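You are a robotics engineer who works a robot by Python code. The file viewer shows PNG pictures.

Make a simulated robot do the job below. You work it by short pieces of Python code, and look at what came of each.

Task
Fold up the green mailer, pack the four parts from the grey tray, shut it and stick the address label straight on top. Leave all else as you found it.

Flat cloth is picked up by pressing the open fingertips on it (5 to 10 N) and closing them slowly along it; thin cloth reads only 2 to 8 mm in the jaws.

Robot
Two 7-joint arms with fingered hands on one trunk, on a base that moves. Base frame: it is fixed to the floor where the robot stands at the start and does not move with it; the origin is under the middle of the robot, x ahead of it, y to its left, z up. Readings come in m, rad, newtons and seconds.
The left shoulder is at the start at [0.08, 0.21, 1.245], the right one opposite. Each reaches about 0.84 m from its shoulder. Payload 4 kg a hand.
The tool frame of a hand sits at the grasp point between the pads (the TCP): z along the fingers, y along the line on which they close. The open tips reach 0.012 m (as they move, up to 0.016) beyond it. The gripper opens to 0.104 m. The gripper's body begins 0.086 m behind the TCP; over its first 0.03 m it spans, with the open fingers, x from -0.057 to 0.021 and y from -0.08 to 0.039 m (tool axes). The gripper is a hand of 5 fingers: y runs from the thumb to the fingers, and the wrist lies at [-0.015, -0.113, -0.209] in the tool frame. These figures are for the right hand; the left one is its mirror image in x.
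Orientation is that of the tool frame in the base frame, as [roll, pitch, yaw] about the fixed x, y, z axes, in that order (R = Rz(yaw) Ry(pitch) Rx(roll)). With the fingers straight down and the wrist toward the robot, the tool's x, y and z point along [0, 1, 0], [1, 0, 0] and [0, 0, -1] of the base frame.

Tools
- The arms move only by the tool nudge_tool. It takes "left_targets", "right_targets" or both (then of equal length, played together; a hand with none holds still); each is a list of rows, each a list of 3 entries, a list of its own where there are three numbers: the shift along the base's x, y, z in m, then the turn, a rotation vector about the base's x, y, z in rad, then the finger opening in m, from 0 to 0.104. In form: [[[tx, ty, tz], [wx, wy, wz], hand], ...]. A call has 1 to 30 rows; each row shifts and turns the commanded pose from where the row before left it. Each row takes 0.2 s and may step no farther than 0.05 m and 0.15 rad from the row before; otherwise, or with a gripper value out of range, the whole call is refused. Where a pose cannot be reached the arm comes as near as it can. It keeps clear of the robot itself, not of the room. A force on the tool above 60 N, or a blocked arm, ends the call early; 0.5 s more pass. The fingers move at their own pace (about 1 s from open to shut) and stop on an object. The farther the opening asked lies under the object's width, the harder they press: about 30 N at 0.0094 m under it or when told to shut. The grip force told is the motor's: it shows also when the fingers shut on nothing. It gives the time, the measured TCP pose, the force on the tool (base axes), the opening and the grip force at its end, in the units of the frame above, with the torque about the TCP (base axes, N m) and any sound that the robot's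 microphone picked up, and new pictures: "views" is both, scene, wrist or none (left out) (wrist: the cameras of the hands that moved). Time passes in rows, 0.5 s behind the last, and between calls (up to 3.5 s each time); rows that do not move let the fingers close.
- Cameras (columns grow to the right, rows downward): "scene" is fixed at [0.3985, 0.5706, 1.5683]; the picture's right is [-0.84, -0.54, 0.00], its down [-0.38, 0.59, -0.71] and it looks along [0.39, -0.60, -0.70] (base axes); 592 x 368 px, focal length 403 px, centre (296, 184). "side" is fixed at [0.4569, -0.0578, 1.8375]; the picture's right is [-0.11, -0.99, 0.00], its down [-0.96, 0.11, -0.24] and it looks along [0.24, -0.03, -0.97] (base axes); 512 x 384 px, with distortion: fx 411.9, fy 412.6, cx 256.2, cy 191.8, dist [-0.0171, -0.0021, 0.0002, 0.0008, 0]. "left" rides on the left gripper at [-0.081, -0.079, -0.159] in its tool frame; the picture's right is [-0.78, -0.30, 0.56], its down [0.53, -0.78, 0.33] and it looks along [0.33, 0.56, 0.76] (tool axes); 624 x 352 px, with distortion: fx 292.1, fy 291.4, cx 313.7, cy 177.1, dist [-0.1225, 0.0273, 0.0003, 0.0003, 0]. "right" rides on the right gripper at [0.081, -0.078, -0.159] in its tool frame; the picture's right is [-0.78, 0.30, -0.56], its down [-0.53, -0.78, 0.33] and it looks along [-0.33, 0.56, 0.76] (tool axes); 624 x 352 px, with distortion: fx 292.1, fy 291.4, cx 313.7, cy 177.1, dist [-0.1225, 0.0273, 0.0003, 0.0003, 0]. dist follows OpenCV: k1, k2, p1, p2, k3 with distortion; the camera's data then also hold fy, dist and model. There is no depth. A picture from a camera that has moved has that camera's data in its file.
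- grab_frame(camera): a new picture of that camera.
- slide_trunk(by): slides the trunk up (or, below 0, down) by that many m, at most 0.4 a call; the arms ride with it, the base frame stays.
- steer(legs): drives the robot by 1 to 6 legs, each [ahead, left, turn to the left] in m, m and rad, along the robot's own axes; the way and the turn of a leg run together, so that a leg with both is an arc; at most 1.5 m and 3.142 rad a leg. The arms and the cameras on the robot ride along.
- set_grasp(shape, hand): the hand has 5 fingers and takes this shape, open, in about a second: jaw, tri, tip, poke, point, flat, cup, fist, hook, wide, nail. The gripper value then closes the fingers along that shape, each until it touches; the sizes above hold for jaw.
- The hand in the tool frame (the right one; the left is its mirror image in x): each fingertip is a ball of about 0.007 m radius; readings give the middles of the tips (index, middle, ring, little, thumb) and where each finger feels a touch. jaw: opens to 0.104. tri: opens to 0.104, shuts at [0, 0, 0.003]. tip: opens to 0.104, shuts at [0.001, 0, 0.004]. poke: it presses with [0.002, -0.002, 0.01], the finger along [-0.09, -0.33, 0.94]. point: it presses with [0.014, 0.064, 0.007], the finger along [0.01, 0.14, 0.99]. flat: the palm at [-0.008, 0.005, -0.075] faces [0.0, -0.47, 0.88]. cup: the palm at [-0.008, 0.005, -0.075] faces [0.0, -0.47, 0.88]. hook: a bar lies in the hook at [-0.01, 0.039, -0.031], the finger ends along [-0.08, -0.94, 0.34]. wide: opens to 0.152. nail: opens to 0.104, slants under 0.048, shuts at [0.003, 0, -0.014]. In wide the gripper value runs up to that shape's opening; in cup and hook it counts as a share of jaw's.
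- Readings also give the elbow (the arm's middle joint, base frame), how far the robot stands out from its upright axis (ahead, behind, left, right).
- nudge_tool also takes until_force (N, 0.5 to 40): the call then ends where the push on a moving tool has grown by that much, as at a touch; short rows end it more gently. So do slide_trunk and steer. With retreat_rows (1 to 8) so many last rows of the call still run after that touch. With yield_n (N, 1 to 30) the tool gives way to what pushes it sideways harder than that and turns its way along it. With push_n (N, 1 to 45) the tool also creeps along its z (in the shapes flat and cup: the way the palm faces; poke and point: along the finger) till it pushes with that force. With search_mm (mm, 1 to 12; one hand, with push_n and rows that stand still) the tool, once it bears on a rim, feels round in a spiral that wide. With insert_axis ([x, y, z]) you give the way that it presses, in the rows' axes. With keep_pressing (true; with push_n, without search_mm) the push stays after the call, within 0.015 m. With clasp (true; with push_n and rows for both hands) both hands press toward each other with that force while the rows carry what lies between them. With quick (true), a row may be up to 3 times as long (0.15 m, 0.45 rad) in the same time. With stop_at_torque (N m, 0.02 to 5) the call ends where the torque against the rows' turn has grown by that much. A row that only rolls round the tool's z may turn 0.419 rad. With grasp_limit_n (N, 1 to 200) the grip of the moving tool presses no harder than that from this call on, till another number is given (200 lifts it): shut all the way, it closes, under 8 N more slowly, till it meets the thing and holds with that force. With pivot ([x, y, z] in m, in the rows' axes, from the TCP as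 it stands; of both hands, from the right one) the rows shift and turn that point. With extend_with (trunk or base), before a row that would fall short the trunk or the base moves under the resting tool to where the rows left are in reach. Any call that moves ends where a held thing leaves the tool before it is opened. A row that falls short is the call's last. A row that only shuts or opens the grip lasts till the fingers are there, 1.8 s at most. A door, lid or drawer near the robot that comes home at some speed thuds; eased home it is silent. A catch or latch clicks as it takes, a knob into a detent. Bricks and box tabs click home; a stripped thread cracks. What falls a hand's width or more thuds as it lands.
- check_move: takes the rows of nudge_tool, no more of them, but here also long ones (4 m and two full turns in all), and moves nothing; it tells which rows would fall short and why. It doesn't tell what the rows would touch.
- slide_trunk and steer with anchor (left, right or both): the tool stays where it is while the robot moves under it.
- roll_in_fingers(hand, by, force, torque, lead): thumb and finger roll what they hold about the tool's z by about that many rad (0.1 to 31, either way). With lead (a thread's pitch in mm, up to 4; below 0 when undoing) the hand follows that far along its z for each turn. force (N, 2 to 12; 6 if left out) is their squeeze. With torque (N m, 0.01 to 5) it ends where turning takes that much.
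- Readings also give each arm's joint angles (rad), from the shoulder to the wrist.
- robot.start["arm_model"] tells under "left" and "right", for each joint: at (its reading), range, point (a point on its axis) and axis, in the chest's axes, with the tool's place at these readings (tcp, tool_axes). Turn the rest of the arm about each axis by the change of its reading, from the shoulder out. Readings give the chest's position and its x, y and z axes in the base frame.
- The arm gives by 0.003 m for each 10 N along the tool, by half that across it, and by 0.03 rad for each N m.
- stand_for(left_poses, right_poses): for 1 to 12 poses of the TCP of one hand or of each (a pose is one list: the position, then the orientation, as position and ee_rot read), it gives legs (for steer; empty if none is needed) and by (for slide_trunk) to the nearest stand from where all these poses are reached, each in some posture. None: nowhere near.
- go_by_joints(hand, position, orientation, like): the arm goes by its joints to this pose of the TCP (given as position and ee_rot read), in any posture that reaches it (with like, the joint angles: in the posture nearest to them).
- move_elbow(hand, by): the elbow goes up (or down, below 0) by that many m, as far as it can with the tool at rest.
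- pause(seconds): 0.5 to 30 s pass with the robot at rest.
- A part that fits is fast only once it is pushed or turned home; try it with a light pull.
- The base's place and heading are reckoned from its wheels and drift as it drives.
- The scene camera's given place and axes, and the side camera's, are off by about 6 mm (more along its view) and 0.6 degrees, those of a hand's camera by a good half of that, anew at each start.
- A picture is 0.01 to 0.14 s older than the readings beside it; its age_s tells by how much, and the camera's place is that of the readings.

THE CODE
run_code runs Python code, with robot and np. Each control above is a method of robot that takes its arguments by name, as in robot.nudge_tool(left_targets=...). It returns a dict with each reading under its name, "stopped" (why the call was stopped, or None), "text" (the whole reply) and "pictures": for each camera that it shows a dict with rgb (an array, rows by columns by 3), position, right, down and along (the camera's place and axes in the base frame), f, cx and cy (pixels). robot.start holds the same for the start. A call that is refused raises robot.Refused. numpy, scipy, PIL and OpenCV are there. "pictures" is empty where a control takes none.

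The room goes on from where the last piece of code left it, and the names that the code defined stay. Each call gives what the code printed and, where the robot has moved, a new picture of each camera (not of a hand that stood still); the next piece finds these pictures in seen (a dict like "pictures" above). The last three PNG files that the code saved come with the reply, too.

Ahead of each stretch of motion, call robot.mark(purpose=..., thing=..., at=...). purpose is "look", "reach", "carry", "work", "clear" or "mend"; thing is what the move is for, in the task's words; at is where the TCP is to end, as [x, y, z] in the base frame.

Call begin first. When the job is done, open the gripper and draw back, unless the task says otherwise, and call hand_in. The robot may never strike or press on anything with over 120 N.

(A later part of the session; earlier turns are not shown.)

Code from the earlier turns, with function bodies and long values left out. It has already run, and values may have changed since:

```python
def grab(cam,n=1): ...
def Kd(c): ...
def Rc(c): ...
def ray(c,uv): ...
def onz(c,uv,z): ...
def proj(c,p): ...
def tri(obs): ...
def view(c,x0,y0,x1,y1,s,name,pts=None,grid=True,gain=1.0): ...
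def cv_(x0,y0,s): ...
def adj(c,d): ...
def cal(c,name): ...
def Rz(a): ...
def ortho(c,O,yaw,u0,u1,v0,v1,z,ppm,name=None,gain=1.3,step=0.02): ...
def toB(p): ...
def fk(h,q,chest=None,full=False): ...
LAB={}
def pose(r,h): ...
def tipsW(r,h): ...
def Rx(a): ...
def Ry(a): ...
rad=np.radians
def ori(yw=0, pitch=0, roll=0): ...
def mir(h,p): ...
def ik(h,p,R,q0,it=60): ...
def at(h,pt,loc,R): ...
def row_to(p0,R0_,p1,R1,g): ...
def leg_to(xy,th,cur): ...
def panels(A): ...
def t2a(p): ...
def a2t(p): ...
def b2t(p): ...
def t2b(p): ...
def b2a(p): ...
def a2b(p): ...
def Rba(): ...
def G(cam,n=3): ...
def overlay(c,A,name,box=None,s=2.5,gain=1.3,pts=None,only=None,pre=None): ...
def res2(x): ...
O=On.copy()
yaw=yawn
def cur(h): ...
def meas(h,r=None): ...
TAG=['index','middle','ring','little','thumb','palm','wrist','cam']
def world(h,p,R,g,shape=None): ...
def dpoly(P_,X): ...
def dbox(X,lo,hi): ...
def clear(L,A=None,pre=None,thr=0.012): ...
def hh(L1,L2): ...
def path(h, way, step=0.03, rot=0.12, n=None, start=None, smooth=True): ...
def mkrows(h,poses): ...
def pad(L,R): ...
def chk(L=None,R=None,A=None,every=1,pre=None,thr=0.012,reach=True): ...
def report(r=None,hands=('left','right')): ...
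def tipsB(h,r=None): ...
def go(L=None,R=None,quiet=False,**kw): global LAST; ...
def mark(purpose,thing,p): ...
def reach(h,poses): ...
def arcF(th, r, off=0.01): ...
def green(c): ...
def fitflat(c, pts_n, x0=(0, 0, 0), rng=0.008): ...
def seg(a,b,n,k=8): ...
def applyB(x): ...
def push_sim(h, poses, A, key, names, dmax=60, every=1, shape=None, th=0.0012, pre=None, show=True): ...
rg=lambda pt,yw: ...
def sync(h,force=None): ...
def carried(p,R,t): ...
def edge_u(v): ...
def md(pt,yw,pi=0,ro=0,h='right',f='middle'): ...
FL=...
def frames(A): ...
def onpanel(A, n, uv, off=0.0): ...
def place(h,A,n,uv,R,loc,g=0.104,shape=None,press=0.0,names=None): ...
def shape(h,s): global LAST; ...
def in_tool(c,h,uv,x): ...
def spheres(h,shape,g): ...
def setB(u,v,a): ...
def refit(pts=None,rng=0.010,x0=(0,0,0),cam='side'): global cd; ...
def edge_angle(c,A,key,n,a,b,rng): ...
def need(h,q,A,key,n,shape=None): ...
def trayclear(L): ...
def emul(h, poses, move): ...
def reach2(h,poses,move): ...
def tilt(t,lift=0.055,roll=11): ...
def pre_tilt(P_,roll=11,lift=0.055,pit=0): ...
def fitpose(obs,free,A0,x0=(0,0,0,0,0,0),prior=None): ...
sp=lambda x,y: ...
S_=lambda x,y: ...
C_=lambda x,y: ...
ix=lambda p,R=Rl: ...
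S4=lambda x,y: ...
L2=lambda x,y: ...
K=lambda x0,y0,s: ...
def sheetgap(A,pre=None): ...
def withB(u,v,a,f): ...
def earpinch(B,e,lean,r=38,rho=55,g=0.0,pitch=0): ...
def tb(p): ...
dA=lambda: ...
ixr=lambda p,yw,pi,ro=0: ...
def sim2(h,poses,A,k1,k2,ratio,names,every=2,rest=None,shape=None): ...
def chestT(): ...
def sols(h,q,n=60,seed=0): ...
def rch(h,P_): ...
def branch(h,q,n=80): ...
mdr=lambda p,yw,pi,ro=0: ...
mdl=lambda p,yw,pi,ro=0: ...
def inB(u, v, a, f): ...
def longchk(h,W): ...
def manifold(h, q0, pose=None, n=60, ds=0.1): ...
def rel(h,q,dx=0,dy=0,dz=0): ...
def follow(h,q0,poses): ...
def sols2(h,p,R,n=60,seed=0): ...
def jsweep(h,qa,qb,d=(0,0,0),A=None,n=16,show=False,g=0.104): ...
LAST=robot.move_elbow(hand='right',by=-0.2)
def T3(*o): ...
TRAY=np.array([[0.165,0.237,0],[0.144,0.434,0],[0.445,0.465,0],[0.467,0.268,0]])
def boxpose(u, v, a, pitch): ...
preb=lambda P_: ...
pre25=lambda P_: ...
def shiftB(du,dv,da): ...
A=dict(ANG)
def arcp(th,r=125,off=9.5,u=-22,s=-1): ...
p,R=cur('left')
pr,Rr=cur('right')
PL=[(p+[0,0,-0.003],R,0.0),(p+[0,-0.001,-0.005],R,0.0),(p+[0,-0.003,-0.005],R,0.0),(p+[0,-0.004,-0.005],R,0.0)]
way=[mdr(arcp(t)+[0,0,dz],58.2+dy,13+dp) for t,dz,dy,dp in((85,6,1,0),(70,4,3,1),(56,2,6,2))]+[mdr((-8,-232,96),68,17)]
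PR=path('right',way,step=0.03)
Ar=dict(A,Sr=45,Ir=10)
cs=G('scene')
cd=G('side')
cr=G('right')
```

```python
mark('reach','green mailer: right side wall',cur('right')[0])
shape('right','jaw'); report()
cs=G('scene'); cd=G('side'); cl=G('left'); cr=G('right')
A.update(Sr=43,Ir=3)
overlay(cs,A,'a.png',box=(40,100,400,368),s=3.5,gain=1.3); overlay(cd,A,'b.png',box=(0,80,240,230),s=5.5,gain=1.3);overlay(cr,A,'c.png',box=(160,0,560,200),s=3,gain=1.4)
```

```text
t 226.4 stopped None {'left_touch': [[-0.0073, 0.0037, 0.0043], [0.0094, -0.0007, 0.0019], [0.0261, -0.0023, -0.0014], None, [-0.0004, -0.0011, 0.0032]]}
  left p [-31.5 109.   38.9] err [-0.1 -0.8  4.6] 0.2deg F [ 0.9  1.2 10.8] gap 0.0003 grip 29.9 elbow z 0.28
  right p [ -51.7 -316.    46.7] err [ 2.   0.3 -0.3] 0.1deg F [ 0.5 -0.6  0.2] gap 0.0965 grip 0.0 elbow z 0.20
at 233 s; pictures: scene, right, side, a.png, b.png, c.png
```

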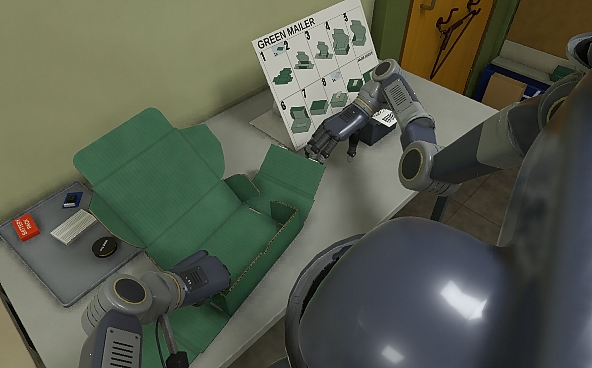

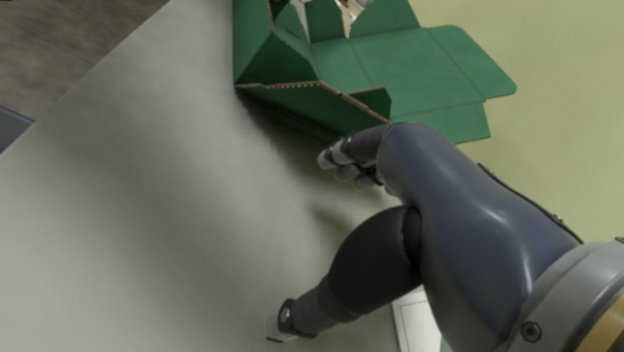

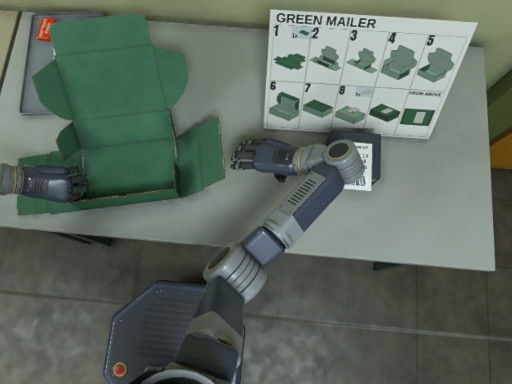

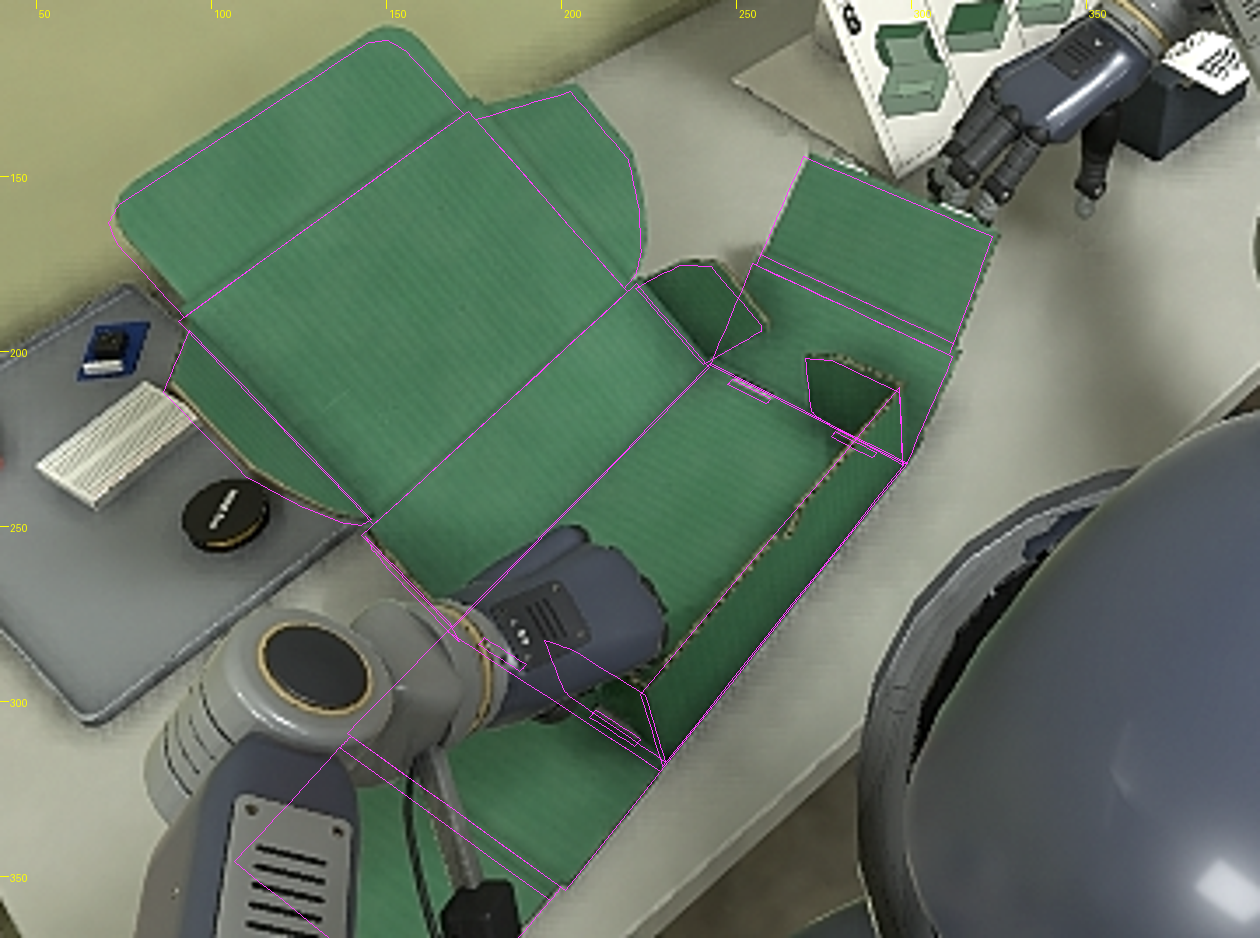

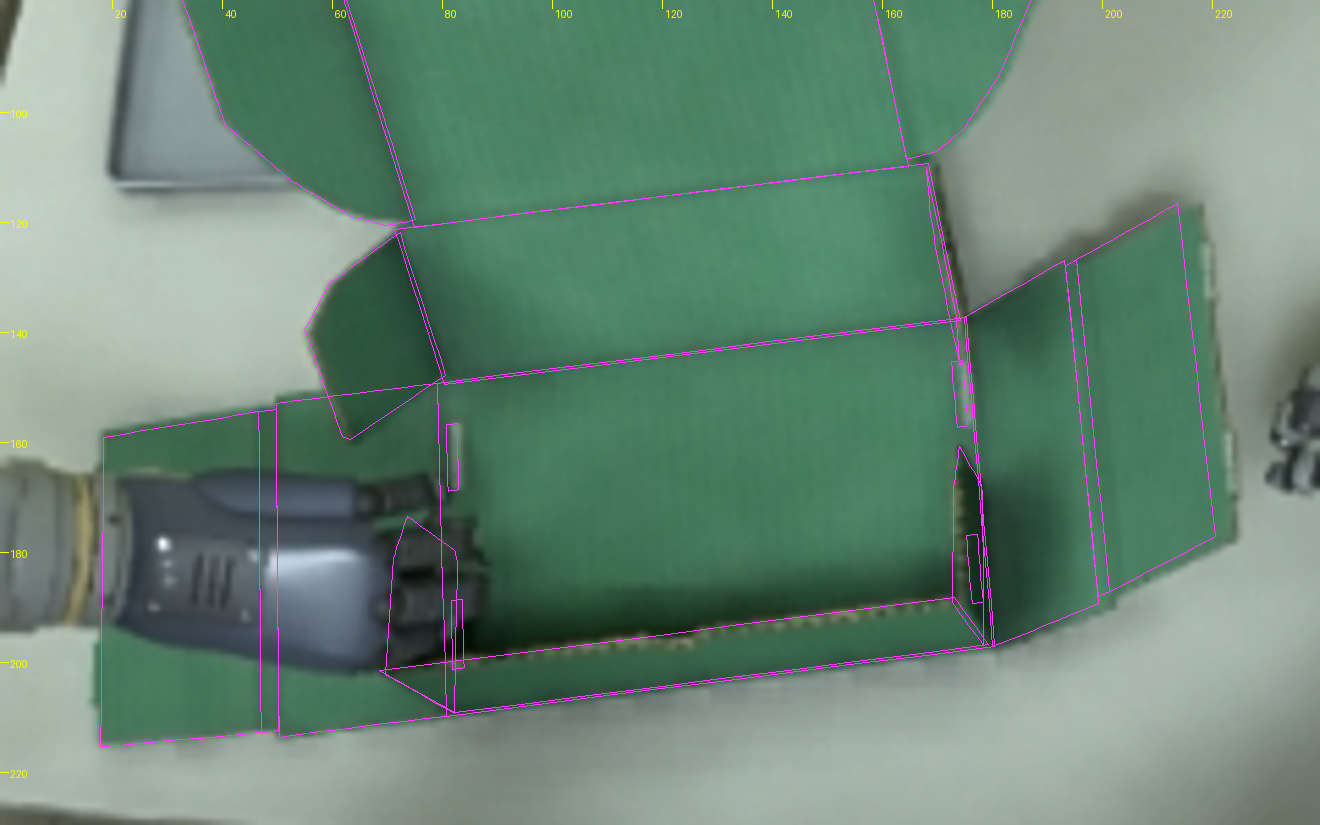

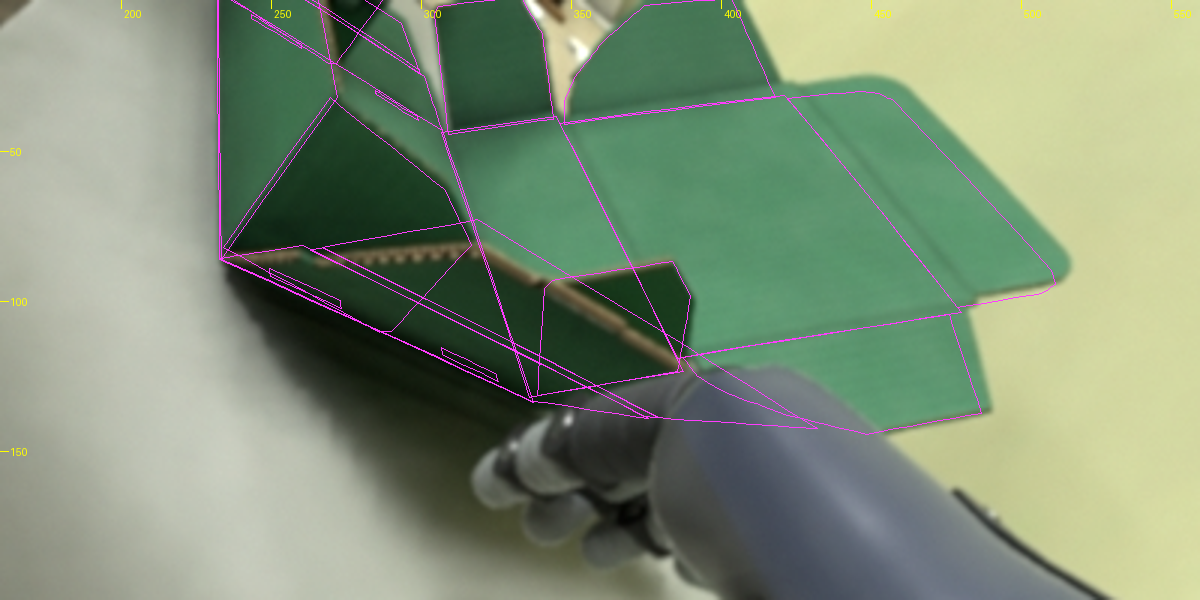

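```python
A.update(Sr=41,Ir=2,B=43,eBl=73,Dl=48,eBr=83)
Afree=dict(A,F=80,eFl=81)
def mind(L,A_,skip=()):
    o={}
    for n,P_ in panels(A_).items():
        if n.startswith('slot') or n in skip or n[-1]=='r': continue
        d=dpoly(P_,L[:,:3])-L[:,3]; i=d.argmin(); o[n]=(round(d[i]*1000),TAG[int(L[i,4])])
    return sorted([(v[0],k,v[1]) for k,v in o.items()])[:2]
for r,rho in((20,54),(26,54),(30,50),(26,46)):
  for pi in(0,12):
    print('r',r,'rho',rho,'pitch',pi)
    print('   start',[(ln,mind(world('left',*earpinch(43,73,ln,r,rho,0.036,pi)),Afree,('eBl',))[0]) for ln in(40,48,56,64)])
    for e in(80,92,104):
        print('   end e',e,[(ln,mind(world('left',*earpinch(92,e,ln,r,rho,0.0,pi)),dict(Afree,B=92,eBl=e),('eBl','base','Sl'))[0]) for ln in(15,25,35,45)])
```

```text
r 20 rho 54 pitch 0
   start [(40, (18, 'Dl', 'palm')), (48, (31, 'Dl', 'little')), (56, (33, 'Sl', 'thumb')), (64, (33, 'Sl', 'thumb'))]
   end e 80 [(15, (-17, 'Dl', 'palm')), (25, (-6, 'Dl', 'palm')), (35, (-6, 'eFl', 'palm')), (45, (-14, 'eFl', 'palm'))]
   end e 92 [(15, (-18, 'Dl', 'palm')), (25, (-3, 'eFl', 'thumb')), (35, (-7, 'eFl', 'thumb')), (45, (-11, 'eFl', 'palm'))]
   end e 104 [(15, (-9, 'Dl', 'palm')), (25, (-9, 'eFl', 'thumb')), (35, (-14, 'eFl', 'thumb')), (45, (-14, 'eFl', 'thumb'))]
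r 20 rho 54 pitch 12
   start [(40, (15, 'Dl', 'palm')), (48, (28, 'Sl', 'thumb')), (56, (28, 'Sl', 'thumb')), (64, (28, 'Sl', 'thumb'))]
   end e 80 [(15, (-15, 'Dl', 'palm')), (25, (-7, 'Dl', 'palm')), (35, (-8, 'eFl', 'index')), (45, (-9, 'eFl', 'index'))]
   end e 92 [(15, (-15, 'Dl', 'palm')), (25, (-1, 'Dl', 'palm')), (35, (-5, 'eFl', 'palm')), (45, (-12, 'eFl', 'palm'))]
   end e 104 [(15, (-11, 'Dl', 'palm')), (25, (-10, 'eFl', 'thumb')), (35, (-13, 'eFl', 'thumb')), (45, (-14, 'eFl', 'thumb'))]
r 26 rho 54 pitch 0
   start [(40, (15, 'Dl', 'palm')), (48, (28, 'Dl', 'little')), (56, (31, 'Dl', 'little')), (64, (34, 'Dl', 'little'))]
   end e 80 [(15, (-17, 'Dl', 'palm')), (25, (-9, 'Dl', 'palm')), (35, (-1, 'eFl', 'palm')), (45, (-13, 'eFl', 'palm'))]
   end e 92 [(15, (-18, 'Dl', 'palm')), (25, (-1, 'Dl', 'palm')), (35, (-6, 'eFl', 'thumb')), (45, (-6, 'eFl', 'thumb'))]
   end e 104 [(15, (-9, 'Dl', 'palm')), (25, (-7, 'eFl', 'thumb')), (35, (-13, 'eFl', 'thumb')), (45, (-14, 'eFl', 'thumb'))]
r 26 rho 54 pitch 12
   start [(40, (12, 'Dl', 'palm')), (48, (26, 'Dl', 'palm')), (56, (30, 'Dl', 'little')), (64, (32, 'Sl', 'thumb'))]
   end e 80 [(15, (-15, 'Dl', 'palm')), (25, (-9, 'Dl', 'palm')), (35, (-6, 'eFl', 'index')), (45, (-9, 'eFl', 'index'))]
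   end e 92 [(15, (-15, 'Dl', 'palm')), (25, (-4, 'Dl', 'palm')), (35, (1, 'eFl', 'palm')), (45, (-11, 'eFl', 'palm'))]
   end e 104 [(15, (-13, 'Dl', 'palm')), (25, (-8, 'eFl', 'thumb')), (35, (-13, 'eFl', 'thumb')), (45, (-14, 'eFl', 'thumb'))]
r 30 rho 50 pitch 0
   start [(40, (10, 'Dl', 'palm')), (48, (24, 'Dl', 'little')), (56, (27, 'Dl', 'little')), (64, (30, 'Dl', 'little'))]
   end e 80 [(15, (-16, 'Dl', 'palm')), (25, (-13, 'Dl', 'palm')), (35, (4, 'eFl', 'palm')), (45, (-9, 'eFl', 'palm'))]
   end e 92 [(15, (-17, 'Dl', 'palm')), (25, (-5, 'Dl', 'palm')), (35, (-3, 'eFl', 'thumb')), (45, (-7, 'eFl', 'thumb'))]
   end e 104 [(15, (-13, 'Dl', 'palm')), (25, (-2, 'eFl', 'thumb')), (35, (-11, 'eFl', 'thumb')), (45, (-14, 'eFl', 'thumb'))]
r 30 rho 50 pitch 12
   start [(40, (7, 'Dl', 'palm')), (48, (21, 'Dl', 'palm')), (56, (26, 'Dl', 'little')), (64, (30, 'Dl', 'little'))]
   end e 80 [(15, (-13, 'Dl', 'palm')), (25, (-15, 'Dl', 'palm')), (35, (-1, 'eFl', 'index')), (45, (-10, 'eFl', 'index'))]
   end e 92 [(15, (-14, 'Dl', 'palm')), (25, (-9, 'Dl', 'palm')), (35, (6, 'eFl', 'palm')), (45, (-7, 'eFl', 'palm'))]
   end e 104 [(15, (-16, 'Dl', 'palm')), (25, (-3, 'eFl', 'thumb')), (35, (-11, 'eFl', 'thumb')), (45, (-13, 'eFl', 'thumb'))]
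r 26 rho 46 pitch 0
   start [(40, (8, 'Dl', 'palm')), (48, (23, 'Dl', 'palm')), (56, (26, 'Dl', 'little')), (64, (30, 'Dl', 'little'))]
   end e 80 [(15, (-16, 'Dl', 'palm')), (25, (-16, 'Dl', 'palm')), (35, (2, 'Dl', 'palm')), (45, (-11, 'eFl', 'palm'))]
   end e 92 [(15, (-17, 'Dl', 'palm')), (25, (-9, 'Dl', 'palm')), (35, (-4, 'eFl', 'thumb')), (45, (-7, 'eFl', 'thumb'))]
   end e 104 [(15, (-16, 'Dl', 'palm')), (25, (-1, 'eFl', 'thumb')), (35, (-10, 'eFl', 'thumb')), (45, (-13, 'eFl', 'thumb'))]
r 26 rho 46 pitch 12
   start [(40, (5, 'Dl', 'palm')), (48, (19, 'Dl', 'palm')), (56, (25, 'Dl', 'little')), (64, (26, 'Sl', 'thumb'))]
   end e 80 [(15, (-15, 'Dl', 'palm')), (25, (-14, 'Dl', 'palm')), (35, (-2, 'eFl', 'index')), (45, (-9, 'eFl', 'index'))]
   end e 92 [(15, (-14, 'Dl', 'palm')), (25, (-11, 'Dl', 'palm')), (35, (3, 'eFl', 'palm')), (45, (-10, 'eFl', 'palm'))]
   end e 104 [(15, (-16, 'Dl', 'palm')), (25, (-3, 'Dl', 'palm')), (35, (-11, 'eFl', 'thumb')), (45, (-13, 'eFl', 'thumb'))]
at 233 s; pictures: none, as the robot has not moved
```

```python
def sidekey(h,S,I,d,pitch,g,yw,off=0.0,u0=-2,thumb=None):
    s=-1 if h=='right' else 1; n='r' if s<0 else 'l'
    A_={'S'+n:S,'I'+n:I}; PP=panels(A_); R=ori(-s*yw,pitch,0)
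    def put(g):
        loc=np.array([0.0,0.007+g/2,0.004])
        for o in np.arange(0.06,0.0,-0.0005):
            p=at(h,onpanel(A_,'I'+n,(0,s*(0.206+d/1000)),o),loc,R); p[0]=u0/1000
            L=world(h,p,R,g,'jaw'); F=L[L[:,4]<4]
            if (dpoly(PP['I'+n],F[:,:3])-F[:,3]).min()<0.0025: break
        p=p+(onpanel(A_,'I'+n,(0,0),off)-onpanel(A_,'I'+n,(0,0),0)); L=world(h,p,R,g,'jaw'); T=L[L[:,4]==4]
        return p,(dpoly(PP['S'+n],T[:,:3])-T[:,3]).min()-0.0025
    if thumb is not None:
        for g in np.arange(0.104,-0.001,-0.001):
            if put(g)[1]<thumb: break
    p,c=put(g); return (p,R,float(g))
def info(h,q,A_):
    L=world(h,*q,shape='jaw'); th=q[0]+q[1]@[0,-0.008-q[2]/2,0.003]; ft=q[0]+q[1]@[0,0.007+q[2]/2,0.004]
    return 'tcp %s g %.0f tip %s th %s'%(np.round(q[0]*1000),q[2]*1000,np.round(ft[1:]*1000),np.round(th[1:]*1000)),clear(L,A_,thr=0.02)
KS=[(41,2,35,30,.05,74,.012,None),(41,2,35,30,.05,74,0,None),(60,8,38,37,.055,78,0,None),(80,16,45,44,.062,84,0,None),(90,25,50,50,.07,88,0,None),
(90,45,52,52,0,90,0,.003),(90,70,52,42,0,90,0,.001),(90,90,52,32,0,90,0,.0),(90,112,52,21,0,90,0,.0),(90,135,52,10,0,90,0,.0),(90,158,52,3,0,90,0,0),(90,178,52,0,0,90,0,0)]
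RK=[]
for S,I,d,pi,g,yw,off,th in KS:
    q=sidekey('right',S,I,d,pi,g,yw,off,thumb=th); RK.append(q); print(S,I,*info('right',q,dict(Afree,B=88,Sr=S,Ir=I,eBr=90,eFr=90)))
print(reach('right',path('right',RK,step=0.04,rot=0.14))[:4])
```

```text
41 2 tcp [  -2. -277.   25.] g 50 tip [-248.   37.] th [-303.    5.] {'table': 'thumb -2', 'Ir': 'middle 14'}
41 2 tcp [  -2. -269.   33.] g 50 tip [-240.   46.] th [-295.   14.] {'table': 'thumb 7', 'Ir': 'middle 2'}
60 8 tcp [  -2. -224.   82.] g 55 tip [-194.   99.] th [-250.   58.] {'Ir': 'middle 2'}
80 16 tcp [  -2. -170.  102.] g 62 tip [-140.  126.] th [-196.   73.] {'Ir': 'index 2'}
90 25 tcp [  -2. -137.  100.] g 70 tip [-107.  130.] th [-163.   66.] {'Ir': 'index 2'}
90 45 tcp [  -2. -114.   97.] g 58 tip [-89. 123.] th [-135.   66.] {'eFr': 'thumb 12', 'eBr': 'thumb 11', 'Sr': 'thumb 5', 'Pr': 'thumb 6', 'Ir': 'index 2'}
90 70 tcp [  -2. -104.   82.] g 65 tip [-72. 105.] th [-132.   53.] {'eFr': 'thumb 9', 'eBr': 'thumb 8', 'Sr': 'thumb 3', 'Pr': 'thumb 13', 'Ir': 'index 2'}
90 90 tcp [  -2. -100.   70.] g 63 tip [-65.  87.] th [-132.   47.] {'eFr': 'thumb 8', 'eBr': 'thumb 7', 'Sr': 'thumb 2', 'Pr': 'thumb 14', 'Ir': 'index 2'}
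90 112 tcp [ -2. -99.  57.] g 56 tip [-65.  66.] th [-132.   41.] {'eFr': 'thumb 7', 'eBr': 'thumb 7', 'Sr': 'thumb 2', 'Pr': 'thumb 12', 'Ir': 'index 2'}
90 135 tcp [  -2. -102.   44.] g 44 tip [-73.  45.] th [-131.   36.] {'eFr': 'thumb 6', 'eBr': 'thumb 6', 'Sr': 'thumb 2', 'Pr': 'thumb 10', 'Ir': 'index 2'}
90 158 tcp [  -2. -110.   33.] g 29 tip [-88.  30.] th [-132.   29.] {'eFr': 'thumb 7', 'eBr': 'thumb 7', 'Sr': 'thumb 2', 'Pr': 'thumb 9', 'Ir': 'index 2'}
90 178 tcp [  -2. -118.   26.] g 12 tip [-105.   22.] th [-132.   23.] {'table': 'thumb 16', 'base': 'index 15', 'eFr': 'thumb 6', 'eBr': 'little 6', 'Sr': 'thumb 2', 'Pr': 'thumb 10', 'Ir': 'index 2'}
['every row is in reach']
at 235 s; pictures: scene, side
```

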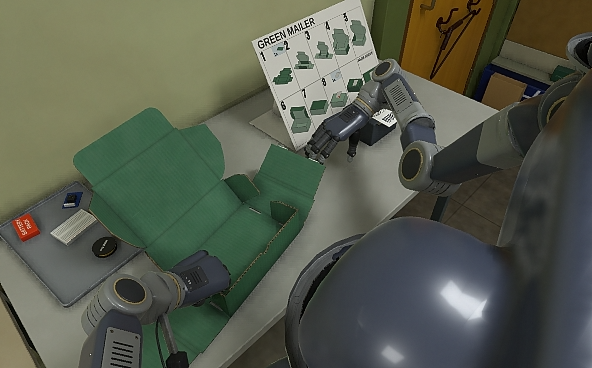

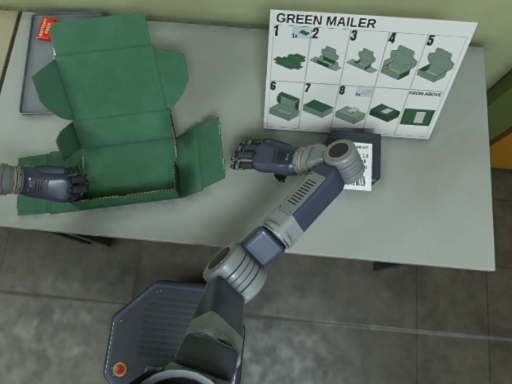

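```python
EP=lambda B,e,ln,g=0.0:earpinch(B,e,ln,28,52,g,6)
p,R=cur('left'); qg=EP(43,73,46,0.04)
pre_=(qg[0]-qg[1][:,2]*0.05+[-0.008,0,0],qg[1],0.04)
way=[(p+[0,0.006,0.004],R,0.03),(p+[0,0.010,0.012],R,0.044),(p+[0.002,0.012,0.062],R,0.044),pre_,qg]
PL=path('left',way,step=0.022)
for q in PL: print(np.round(q[0]*1000),round(q[2],3),clear(world('left',*q),Afree,thr=0.012),trayclear(world('left',*q)))
up=[EP(B,73+(B-43)/49*15,46-(B-43)/49*11) for B in(50,57,64,71,78,85,92)]
print(reach('left',PL+up)[:4])
for q,B in zip(up,(50,57,64,71,78,85,92)): print(np.round(q[0]*1000),clear(world('left',*q),dict(Afree,B=B,eBl=73+(B-43)/49*15),thr=0.012))
print(np.round(qg[1],2),np.round(up[-1][1],2))
```

```text
[-31. 114.  37.] 0.018 {'eFl': 'thumb -8'} (175, 184)
[-31. 117.  45.] 0.037 {'eFl': 'thumb 3'} (181, 189)
[-31. 120.  60.] 0.044 {'eFl': 'thumb 8'} (186, 189)
[-29. 121.  78.] 0.044 {'eFl': 'thumb 10'} (190, 192)
[-23. 124.  92.] 0.044 {} (188, 190)
[ -7. 129.  97.] 0.043 {} (178, 179)
[ 12. 135.  99.] 0.042 {} (162, 164)
[ 31. 141. 100.] 0.041 {} (146, 146)
[ 48. 146.  98.] 0.04 {} (130, 128)
[ 59. 146.  90.] 0.04 {} (115, 112)
[ 63. 141.  73.] 0.04 {} (100, 98)
[ 66. 135.  54.] 0.04 {} (85, 85)
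['every row is in reach']
[ 58. 133.  52.] {'eBl': 'little -3'}
[ 52. 131.  50.] {'eBl': 'little -3'}
[ 45. 129.  46.] {'eBl': 'little -3'}
[ 39. 127.  42.] {'eBl': 'little -3'}
[ 34. 125.  37.] {'eBl': 'little -3'}
[ 30. 124.  31.] {'eBl': 'little -3', 'Dl': 'palm 11'}
[ 26. 122.  25.] {'base': 'index 11', 'eFl': 'palm 4', 'eBl': 'little -3', 'Dl': 'palm 10'}
[[ 0.98 -0.19 -0.06]
 [-0.2  -0.93 -0.31]
 [ 0.    0.31 -0.95]] [[ 0.8  -0.1   0.59]
 [-0.03 -0.99 -0.12]
 [ 0.6   0.08 -0.79]]
at 238 s; pictures: scene, side
```

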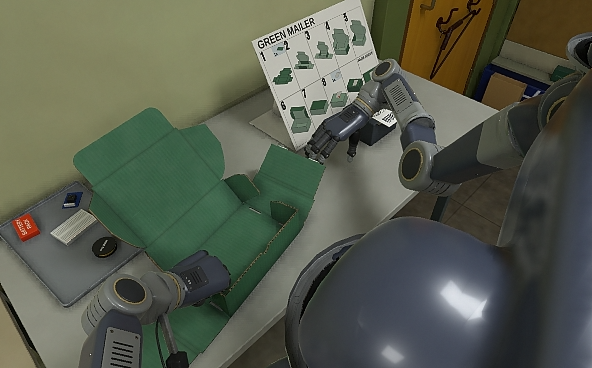

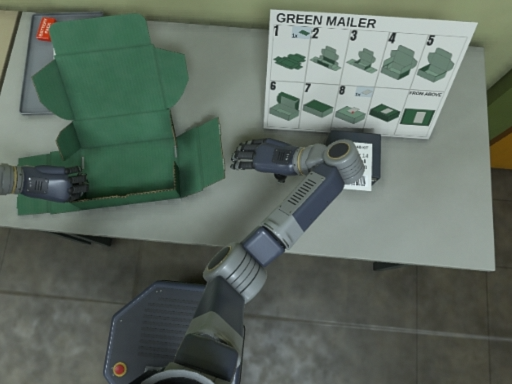

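```python
W0=sidekey('right',41,2,52,40,.06,76,0.013); print(info('right',W0,Afree))
p,R=cur('left')
PL=[(p+[0,0.004,0.004],R,0.02),(p+[0,0.009,0.006],R,0.044)]
PL+=path('left',[(p+[0,0.010,0.02],R,0.044),(p+[0.002,0.012,0.064],R,0.044),(pre_[0],pre_[1],0.044)],step=0.025,start=PL[-1])
PR=path('right',[(W0[0]+[-0.01,-0.025,0.0],ori(74,32),0.07),W0],n=len(PL))
for q in PR[::2]+[PR[-1]]: print(clear(world('right',*q),Afree,thr=0.02))
print(len(PL),rch('left',PL),rch('right',PR))
mark('reach','green mailer: left back ear',PL[-1][0])
go(L=PL,R=PR)
cs=G('scene'); cd=G('side'); cl=G('left')
overlay(cs,Afree,'a.png',box=(40,100,400,368),s=3.5,gain=1.3); overlay(cd,Afree,'b.png',box=(0,80,240,230),s=5.5,gain=1.3);overlay(cl,Afree,'c.png',s=2,gain=1.4)
```

```text
('tcp [  -2. -278.   41.] g 60 tip [-248.   62.] th [-305.   14.]', {'table': 'thumb 7', 'printer': 'wrist -0', 'Ir': 'middle 12'})
{'table': 'thumb 17'}
{'table': 'thumb 13'}
{'table': 'thumb 10'}
{'table': 'thumb 8', 'printer': 'wrist 19'}
{'table': 'thumb 7', 'printer': 'wrist -0', 'Ir': 'middle 12'}
{'table': 'thumb 7', 'printer': 'wrist -0', 'Ir': 'middle 12'}
9 every row is in reach right hand would fall short: row 8, 9 (row 8: joint 4 at its end (1 is at the shoulder); short by 0.009 m and 0.052 rad; the last pose is in reach with the trunk moved by
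t 242.6 stopped None {}
  left p [ 39.  143.1 101.1] err [-21.5  -7.3  -0.4] 6.1deg F [-0.2 -0.5  0.6] gap 0.0445 grip 0.0 elbow z 0.32
  right p [  -5.8 -294.7   39.1] err [ -3.8 -16.3  -2. ] 5.9deg F [-0.9 -0.1  0.8] gap 0.062 grip 0.1 elbow z 0.28
at 243 s; pictures: scene, right, left, side, a.png, b.png, c.png
```

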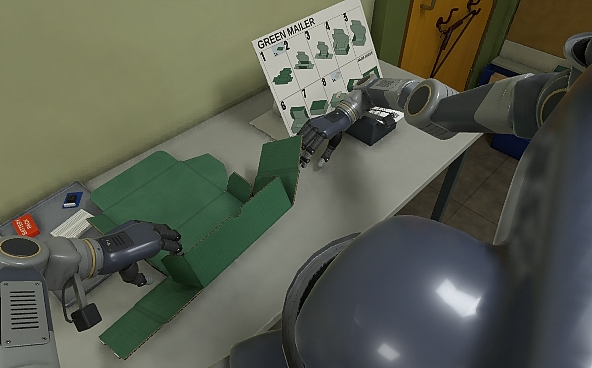

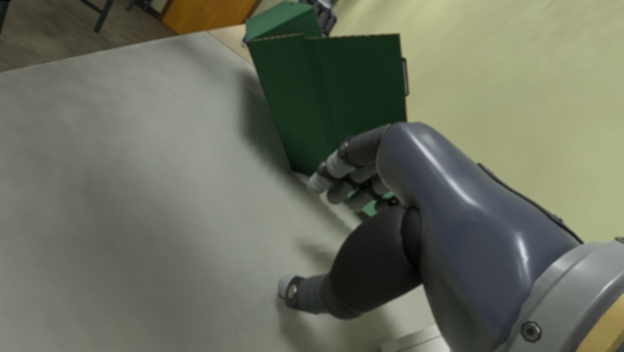

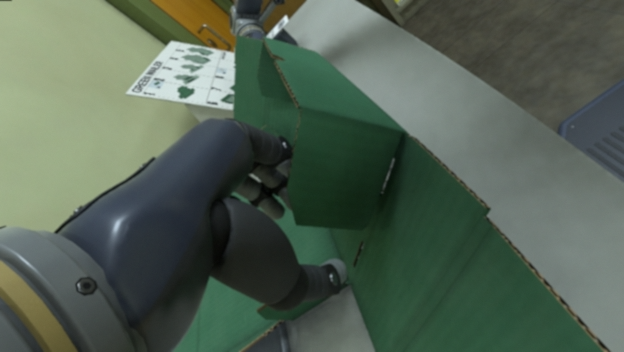

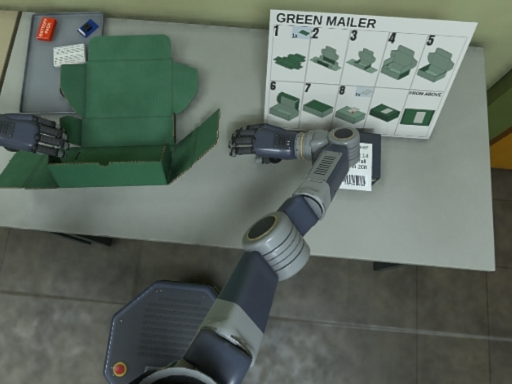

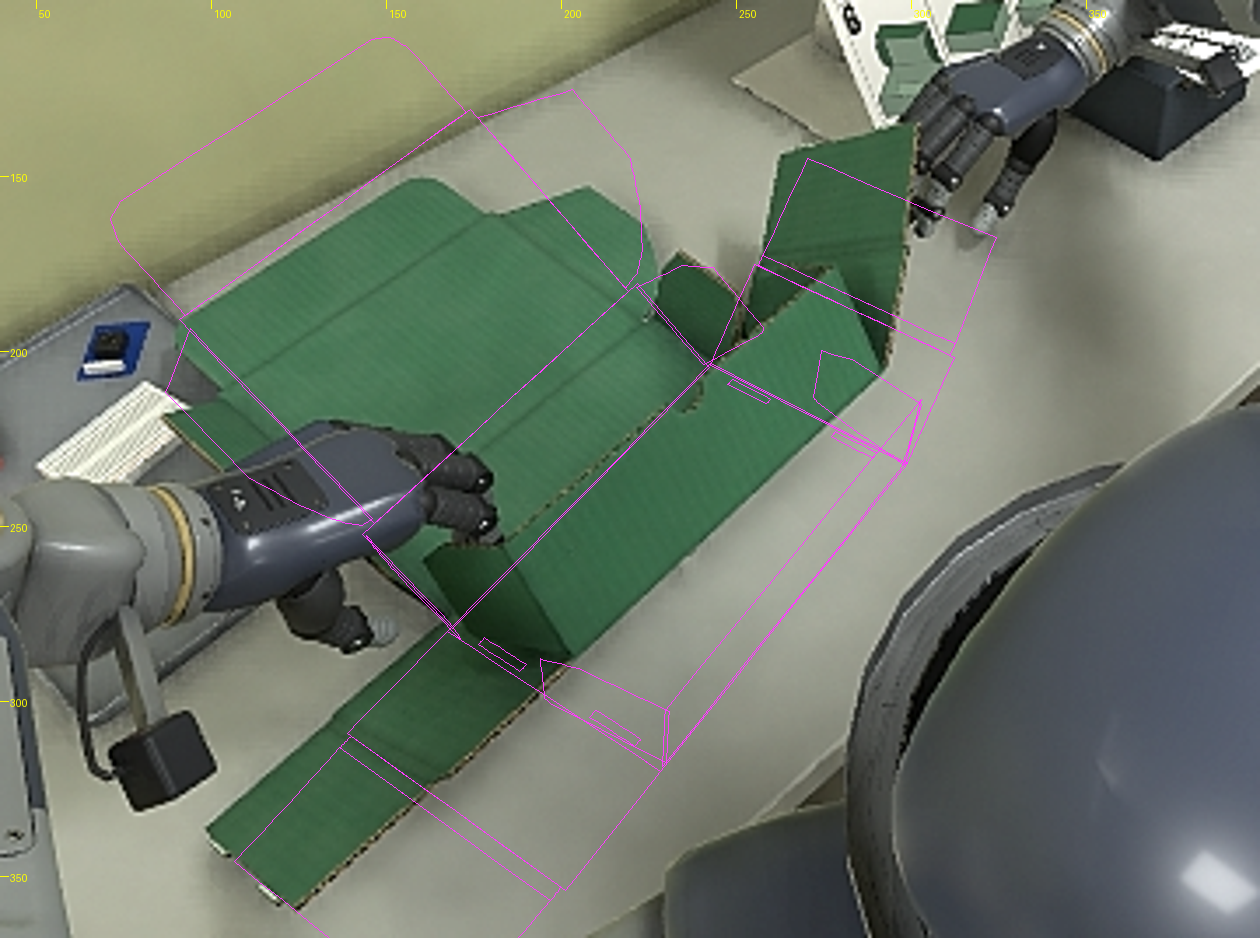

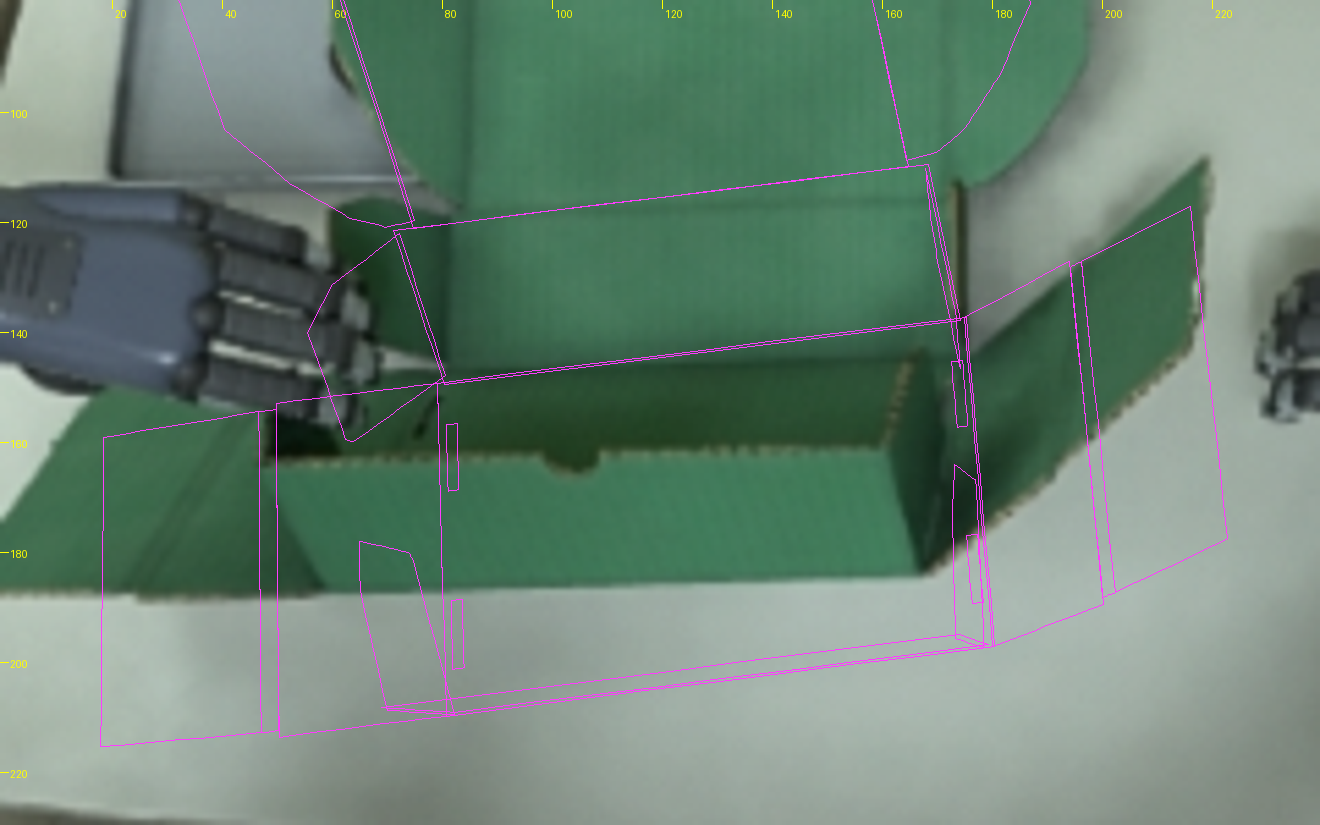

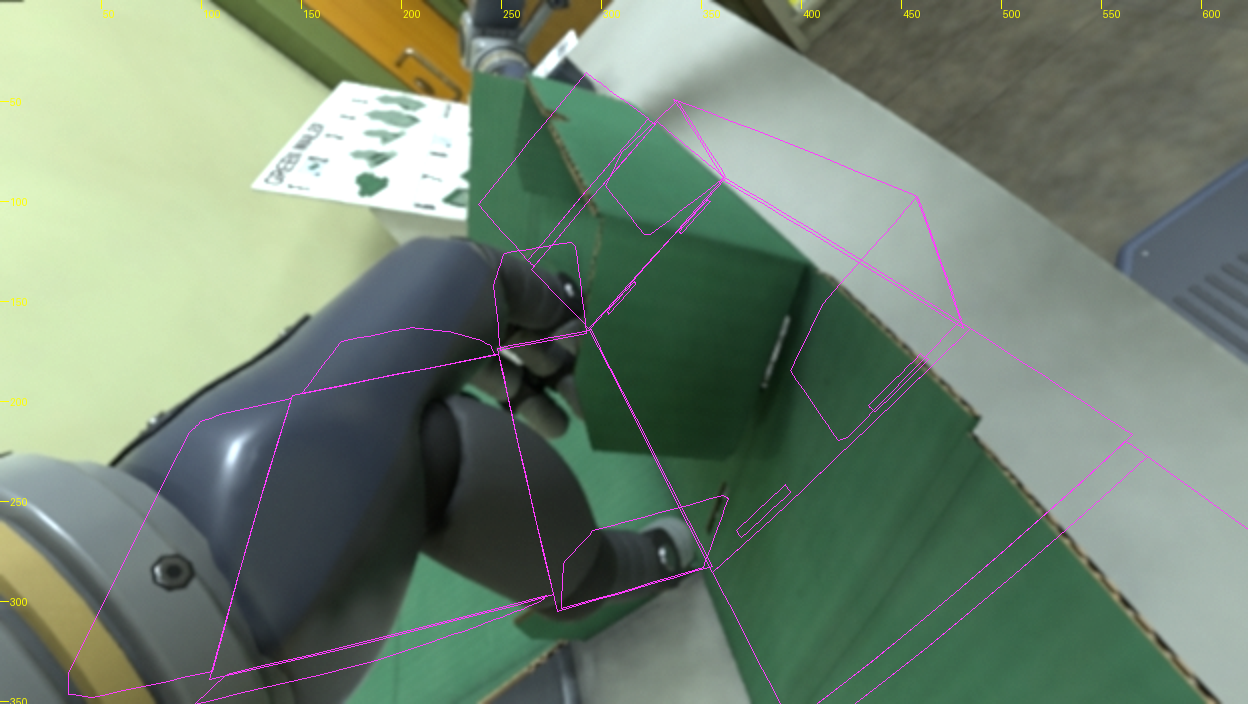

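```python
print(LAST['text'][:2500])
sync('left'); sync('right'); report()
for h in('left','right'): print(h,np.round(tipsB(h)*1000).tolist(),np.round(LAST[h+'_joint angles'],2))
print(clear(world('right',*cur('right'),0.06),None,thr=0.05))
cr=G('right')
overlay(cs,None,'a.png',box=(0,90,420,368),s=3,gain=1.3,pts=np.array([O+Rz(yaw)@p for p in TRAY])); overlay(cd,None,'b.png',box=(0,0,400,230),s=3.3,gain=1.3,pts=np.array([O+Rz(yaw)@p for p in list(TRAY)+list(LAB)]) if np.abs(np.array(LAB)).max()<0.6 else np.array(LAB));overlay(cr,None,'c.png',s=2,gain=1.4)
```

```text
clock: 242.6
left_position: [0.8201, 0.382, 0.9538]
left_ee_rot: [2.863, -0.097, -0.225]
left_contact_force: [-0.2, -0.5, 0.6]
left_torque: [-0.04, -0.01, 0.0]
left_finger_gap: 0.0445
left_finger_force: 0.0
left_shape: jaw
left_fingertips: [[-0.0056, 0.029, 0.0045], [0.0111, 0.029, 0.0037], [0.0264, 0.0308, 0.0], [0.042, 0.032, -0.0121], [-0.0004, -0.0299, 0.0029]]
left_joint angles: [0.995, 1.171, -1.604, 1.157, 2.166, -1.257, -1.695]
left_elbow: [0.5868, 0.6797, 1.1756]
right_position: [0.7819, -0.0565, 0.8918]
right_ee_rot: [2.542, 0.003, 2.883]
right_contact_force: [-0.9, -0.1, 0.8]
right_torque: [-0.02, -0.01, 0.0]
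right_finger_gap: 0.062
right_finger_force: 0.1
right_shape: jaw
right_fingertips: [[0.0062, 0.0378, 0.0031], [-0.0107, 0.0379, 0.0039], [-0.0274, 0.0404, -0.0004], [-0.0434, 0.041, -0.0127], [0.0004, -0.0389, 0.0028]]
right_joint angles: [0.442, 1.054, 0.595, 0.04, 0.501, -1.758, -2.176]
right_elbow: [0.5317, -0.0844, 1.129]
right hand out of reach, approached as far as the arm can: row 8 (row 8: joint 4 at its end (1 is at the shoulder); short by 0.009 m and 0.052 rad)
left joints allow a turn about the tool's z of: [1.745, -1.047]
right joints allow a turn about the tool's z of: [4.189, 0.0]
trunk travel left (down, up): [-0.665, 0.175]
robot x, y, heading: [0.2871, 0.2803, -0.202]
stands out: [0.612, 0.27, 0.522, 0.49]
chest position: [0.2901, 0.2775, 1.2907]
chest axes: [[0.9795, -0.2015, -0.0027], [0.2015, 0.9795, -0.0001], [0.0027, -0.0004, 1.0]]
t 242.6 stopped None {}
  left p [ 39.  143.1 101.1] err [0. 0. 0.] 0.0deg F [-0.2 -0.5  0.6] gap 0.0445 grip 0.0 elbow z 0.32
  right p [  -5.8 -294.7   39.1] err [0. 0. 0.] 0.0deg F [-0.9 -0.1  0.8] gap 0.062 grip 0.1 elbow z 0.28
left [[26.0, 116.0, 104.0], [42.0, 113.0, 107.0], [57.0, 108.0, 112.0], [71.0, 107.0, 125.0], [46.0, 170.0, 90.0]] [ 1.    1.17 -1.6   1.16  2.17 -1.26 -1.7 ]
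right [[-3.0, -261.0, 58.0], [13.0, -265.0, 57.0], [29.0, -270.0, 62.0], [43.0, -281.0, 73.0], [-14.0, -324.0, 15.0]] [ 0.44  1.05  0.6   0.04  0.5  -1.76 -2.18]
{'table': 'thumb 8', 'printer': 'wrist 19'}
Traceback (most recent call last):
  File "code157", line 6, in <module>
    overlay(cs,None,'a.png',box=(0,90,420,368),s=3,gain=1.3,pts=np.array([O+Rz(yaw)@p for p in TRAY])); overlay(cd,None,'b.png',box=(0,0,400,230),s=3.3,gain=1.3,pts=np.array([O+Rz(yaw)@p for p in list(TRAY)+list(LAB)]) if np.abs(np.array(LAB)).max()<0.6 else np.array(LAB));overlay(cr,None,'c.png',s=2,gain=1.4)
                                                                                                                                                                                                                              ~~~~~~^^^^^^^^^^^^^^^
TypeError: bad operand type for abs(): 'dict'
at 243 s; pictures: a.png
```

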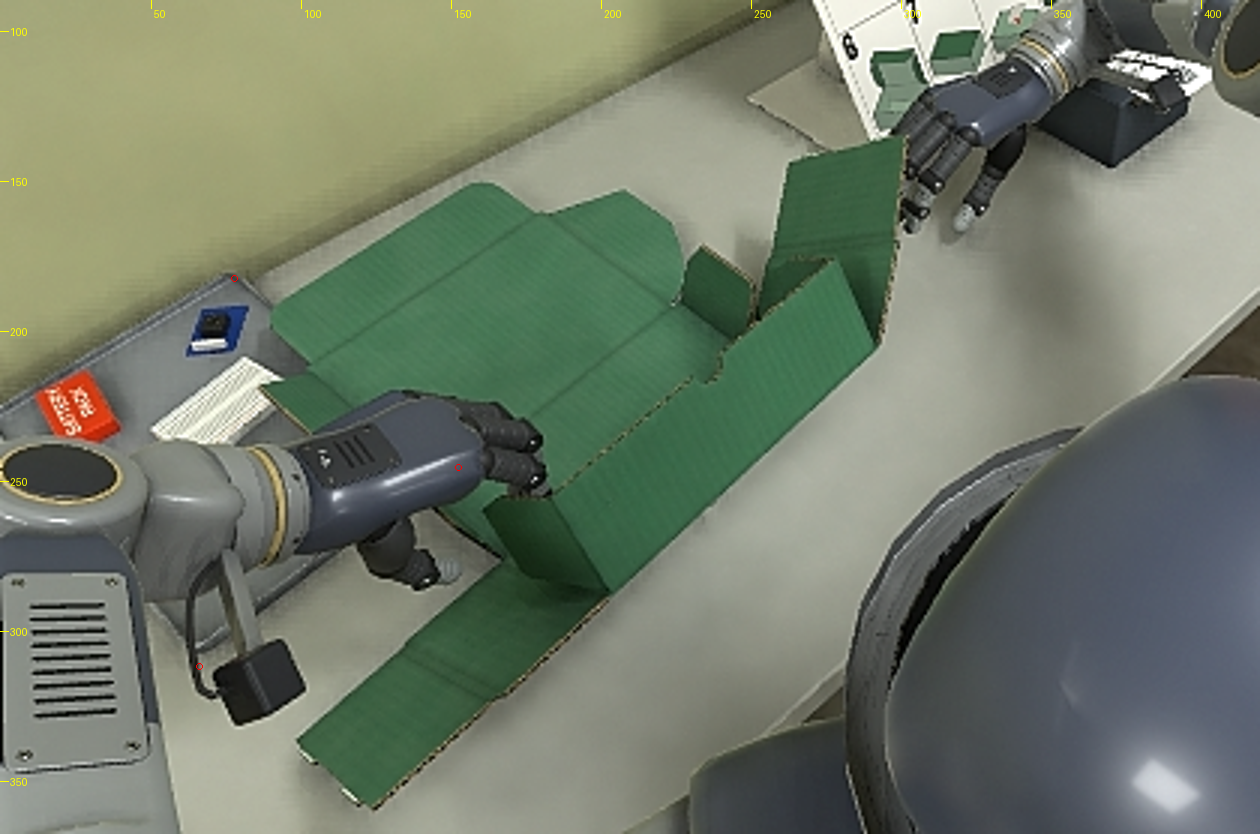

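```python
ks=K(0,90,3); kd=K(0,80,5.5); kl=K(0,0,2)
obs=[(cs,'base',(-79,-123),ks(880,345)),(cs,'F',(-154,-120),ks(832,259)),(cs,'base',(-79,123),ks(610,594)),(cs,'F',(-154,120),ks(555,491)),(cs,'Il',(-73,278),ks(374,808)),(cs,'Il',(73,278),ks(298,740)),
(cs,'Ir',(73,-278),ks(790,161)),(cs,'Ir',(-73,-278),ks(906,138)),(cs,'Dr',(279,-178),ks(624,190)),(cs,'Dl',(279,178),ks(259,384)),(cs,'eBr',(136,-195),ks(703,246)),
(cd,'base',(-79,-123),kd(922,574)),(cd,'F',(-154,-120),kd(882,447)),(cd,'base',(-79,123),kd(326,590)),(cd,'F',(-154,120),kd(270,465)),(cd,'Ir',(73,-278),kd(1208,157)),(cd,'Ir',(-73,-278),kd(1198,332)),(cd,'base',(79,123),kd(447,367)),(cd,'B',(154,111),kd(462,210)),
(cl,'base',(-79,123),kl(810,264)),(cl,'F',(-154,120),kl(601,214)),(cl,'Sl',(-79,198),kl(981,418)),(cl,'eFl',(-136,195),kl(591,448))]
A2,pre2,x2=fitpose(obs,['F','B','L','Sr','Sl','Ir','eFl','eBr','Dl'],Afree,x0=(20,0,45,0,38,-6))
overlay(cs,A2,'a.png',box=(0,90,420,368),s=3,gain=1.3,pre=pre2); overlay(cd,A2,'b.png',box=(0,20,240,200),s=5.5,gain=1.3,pre=pre2);overlay(cl,A2,'c.png',s=2,gain=1.4,pre=pre2)
print(np.round(pre2(np.array([[0.079,0.123,-0.0025],[0.079,-0.123,-0.0025]]))*1000,1))
```

```text
pose [ 7.4  3.6 49.2  0.3 35.  -5.2] {'F': np.float64(81.2), 'B': np.float64(46.4), 'L': np.float64(-9.7), 'Sr': np.float64(40.9), 'Sl': np.float64(0.1), 'Ir': np.float64(0.2), 'eFl': np.float64(77.5), 'eBr': np.float64(84.7), 'Dl': np.float64(50.6)} rms 1.27
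[[  82.   120.3    2.3]
 [  58.9 -124.6    1.3]]
at 243 s; pictures: a.png, b.png, c.png
```

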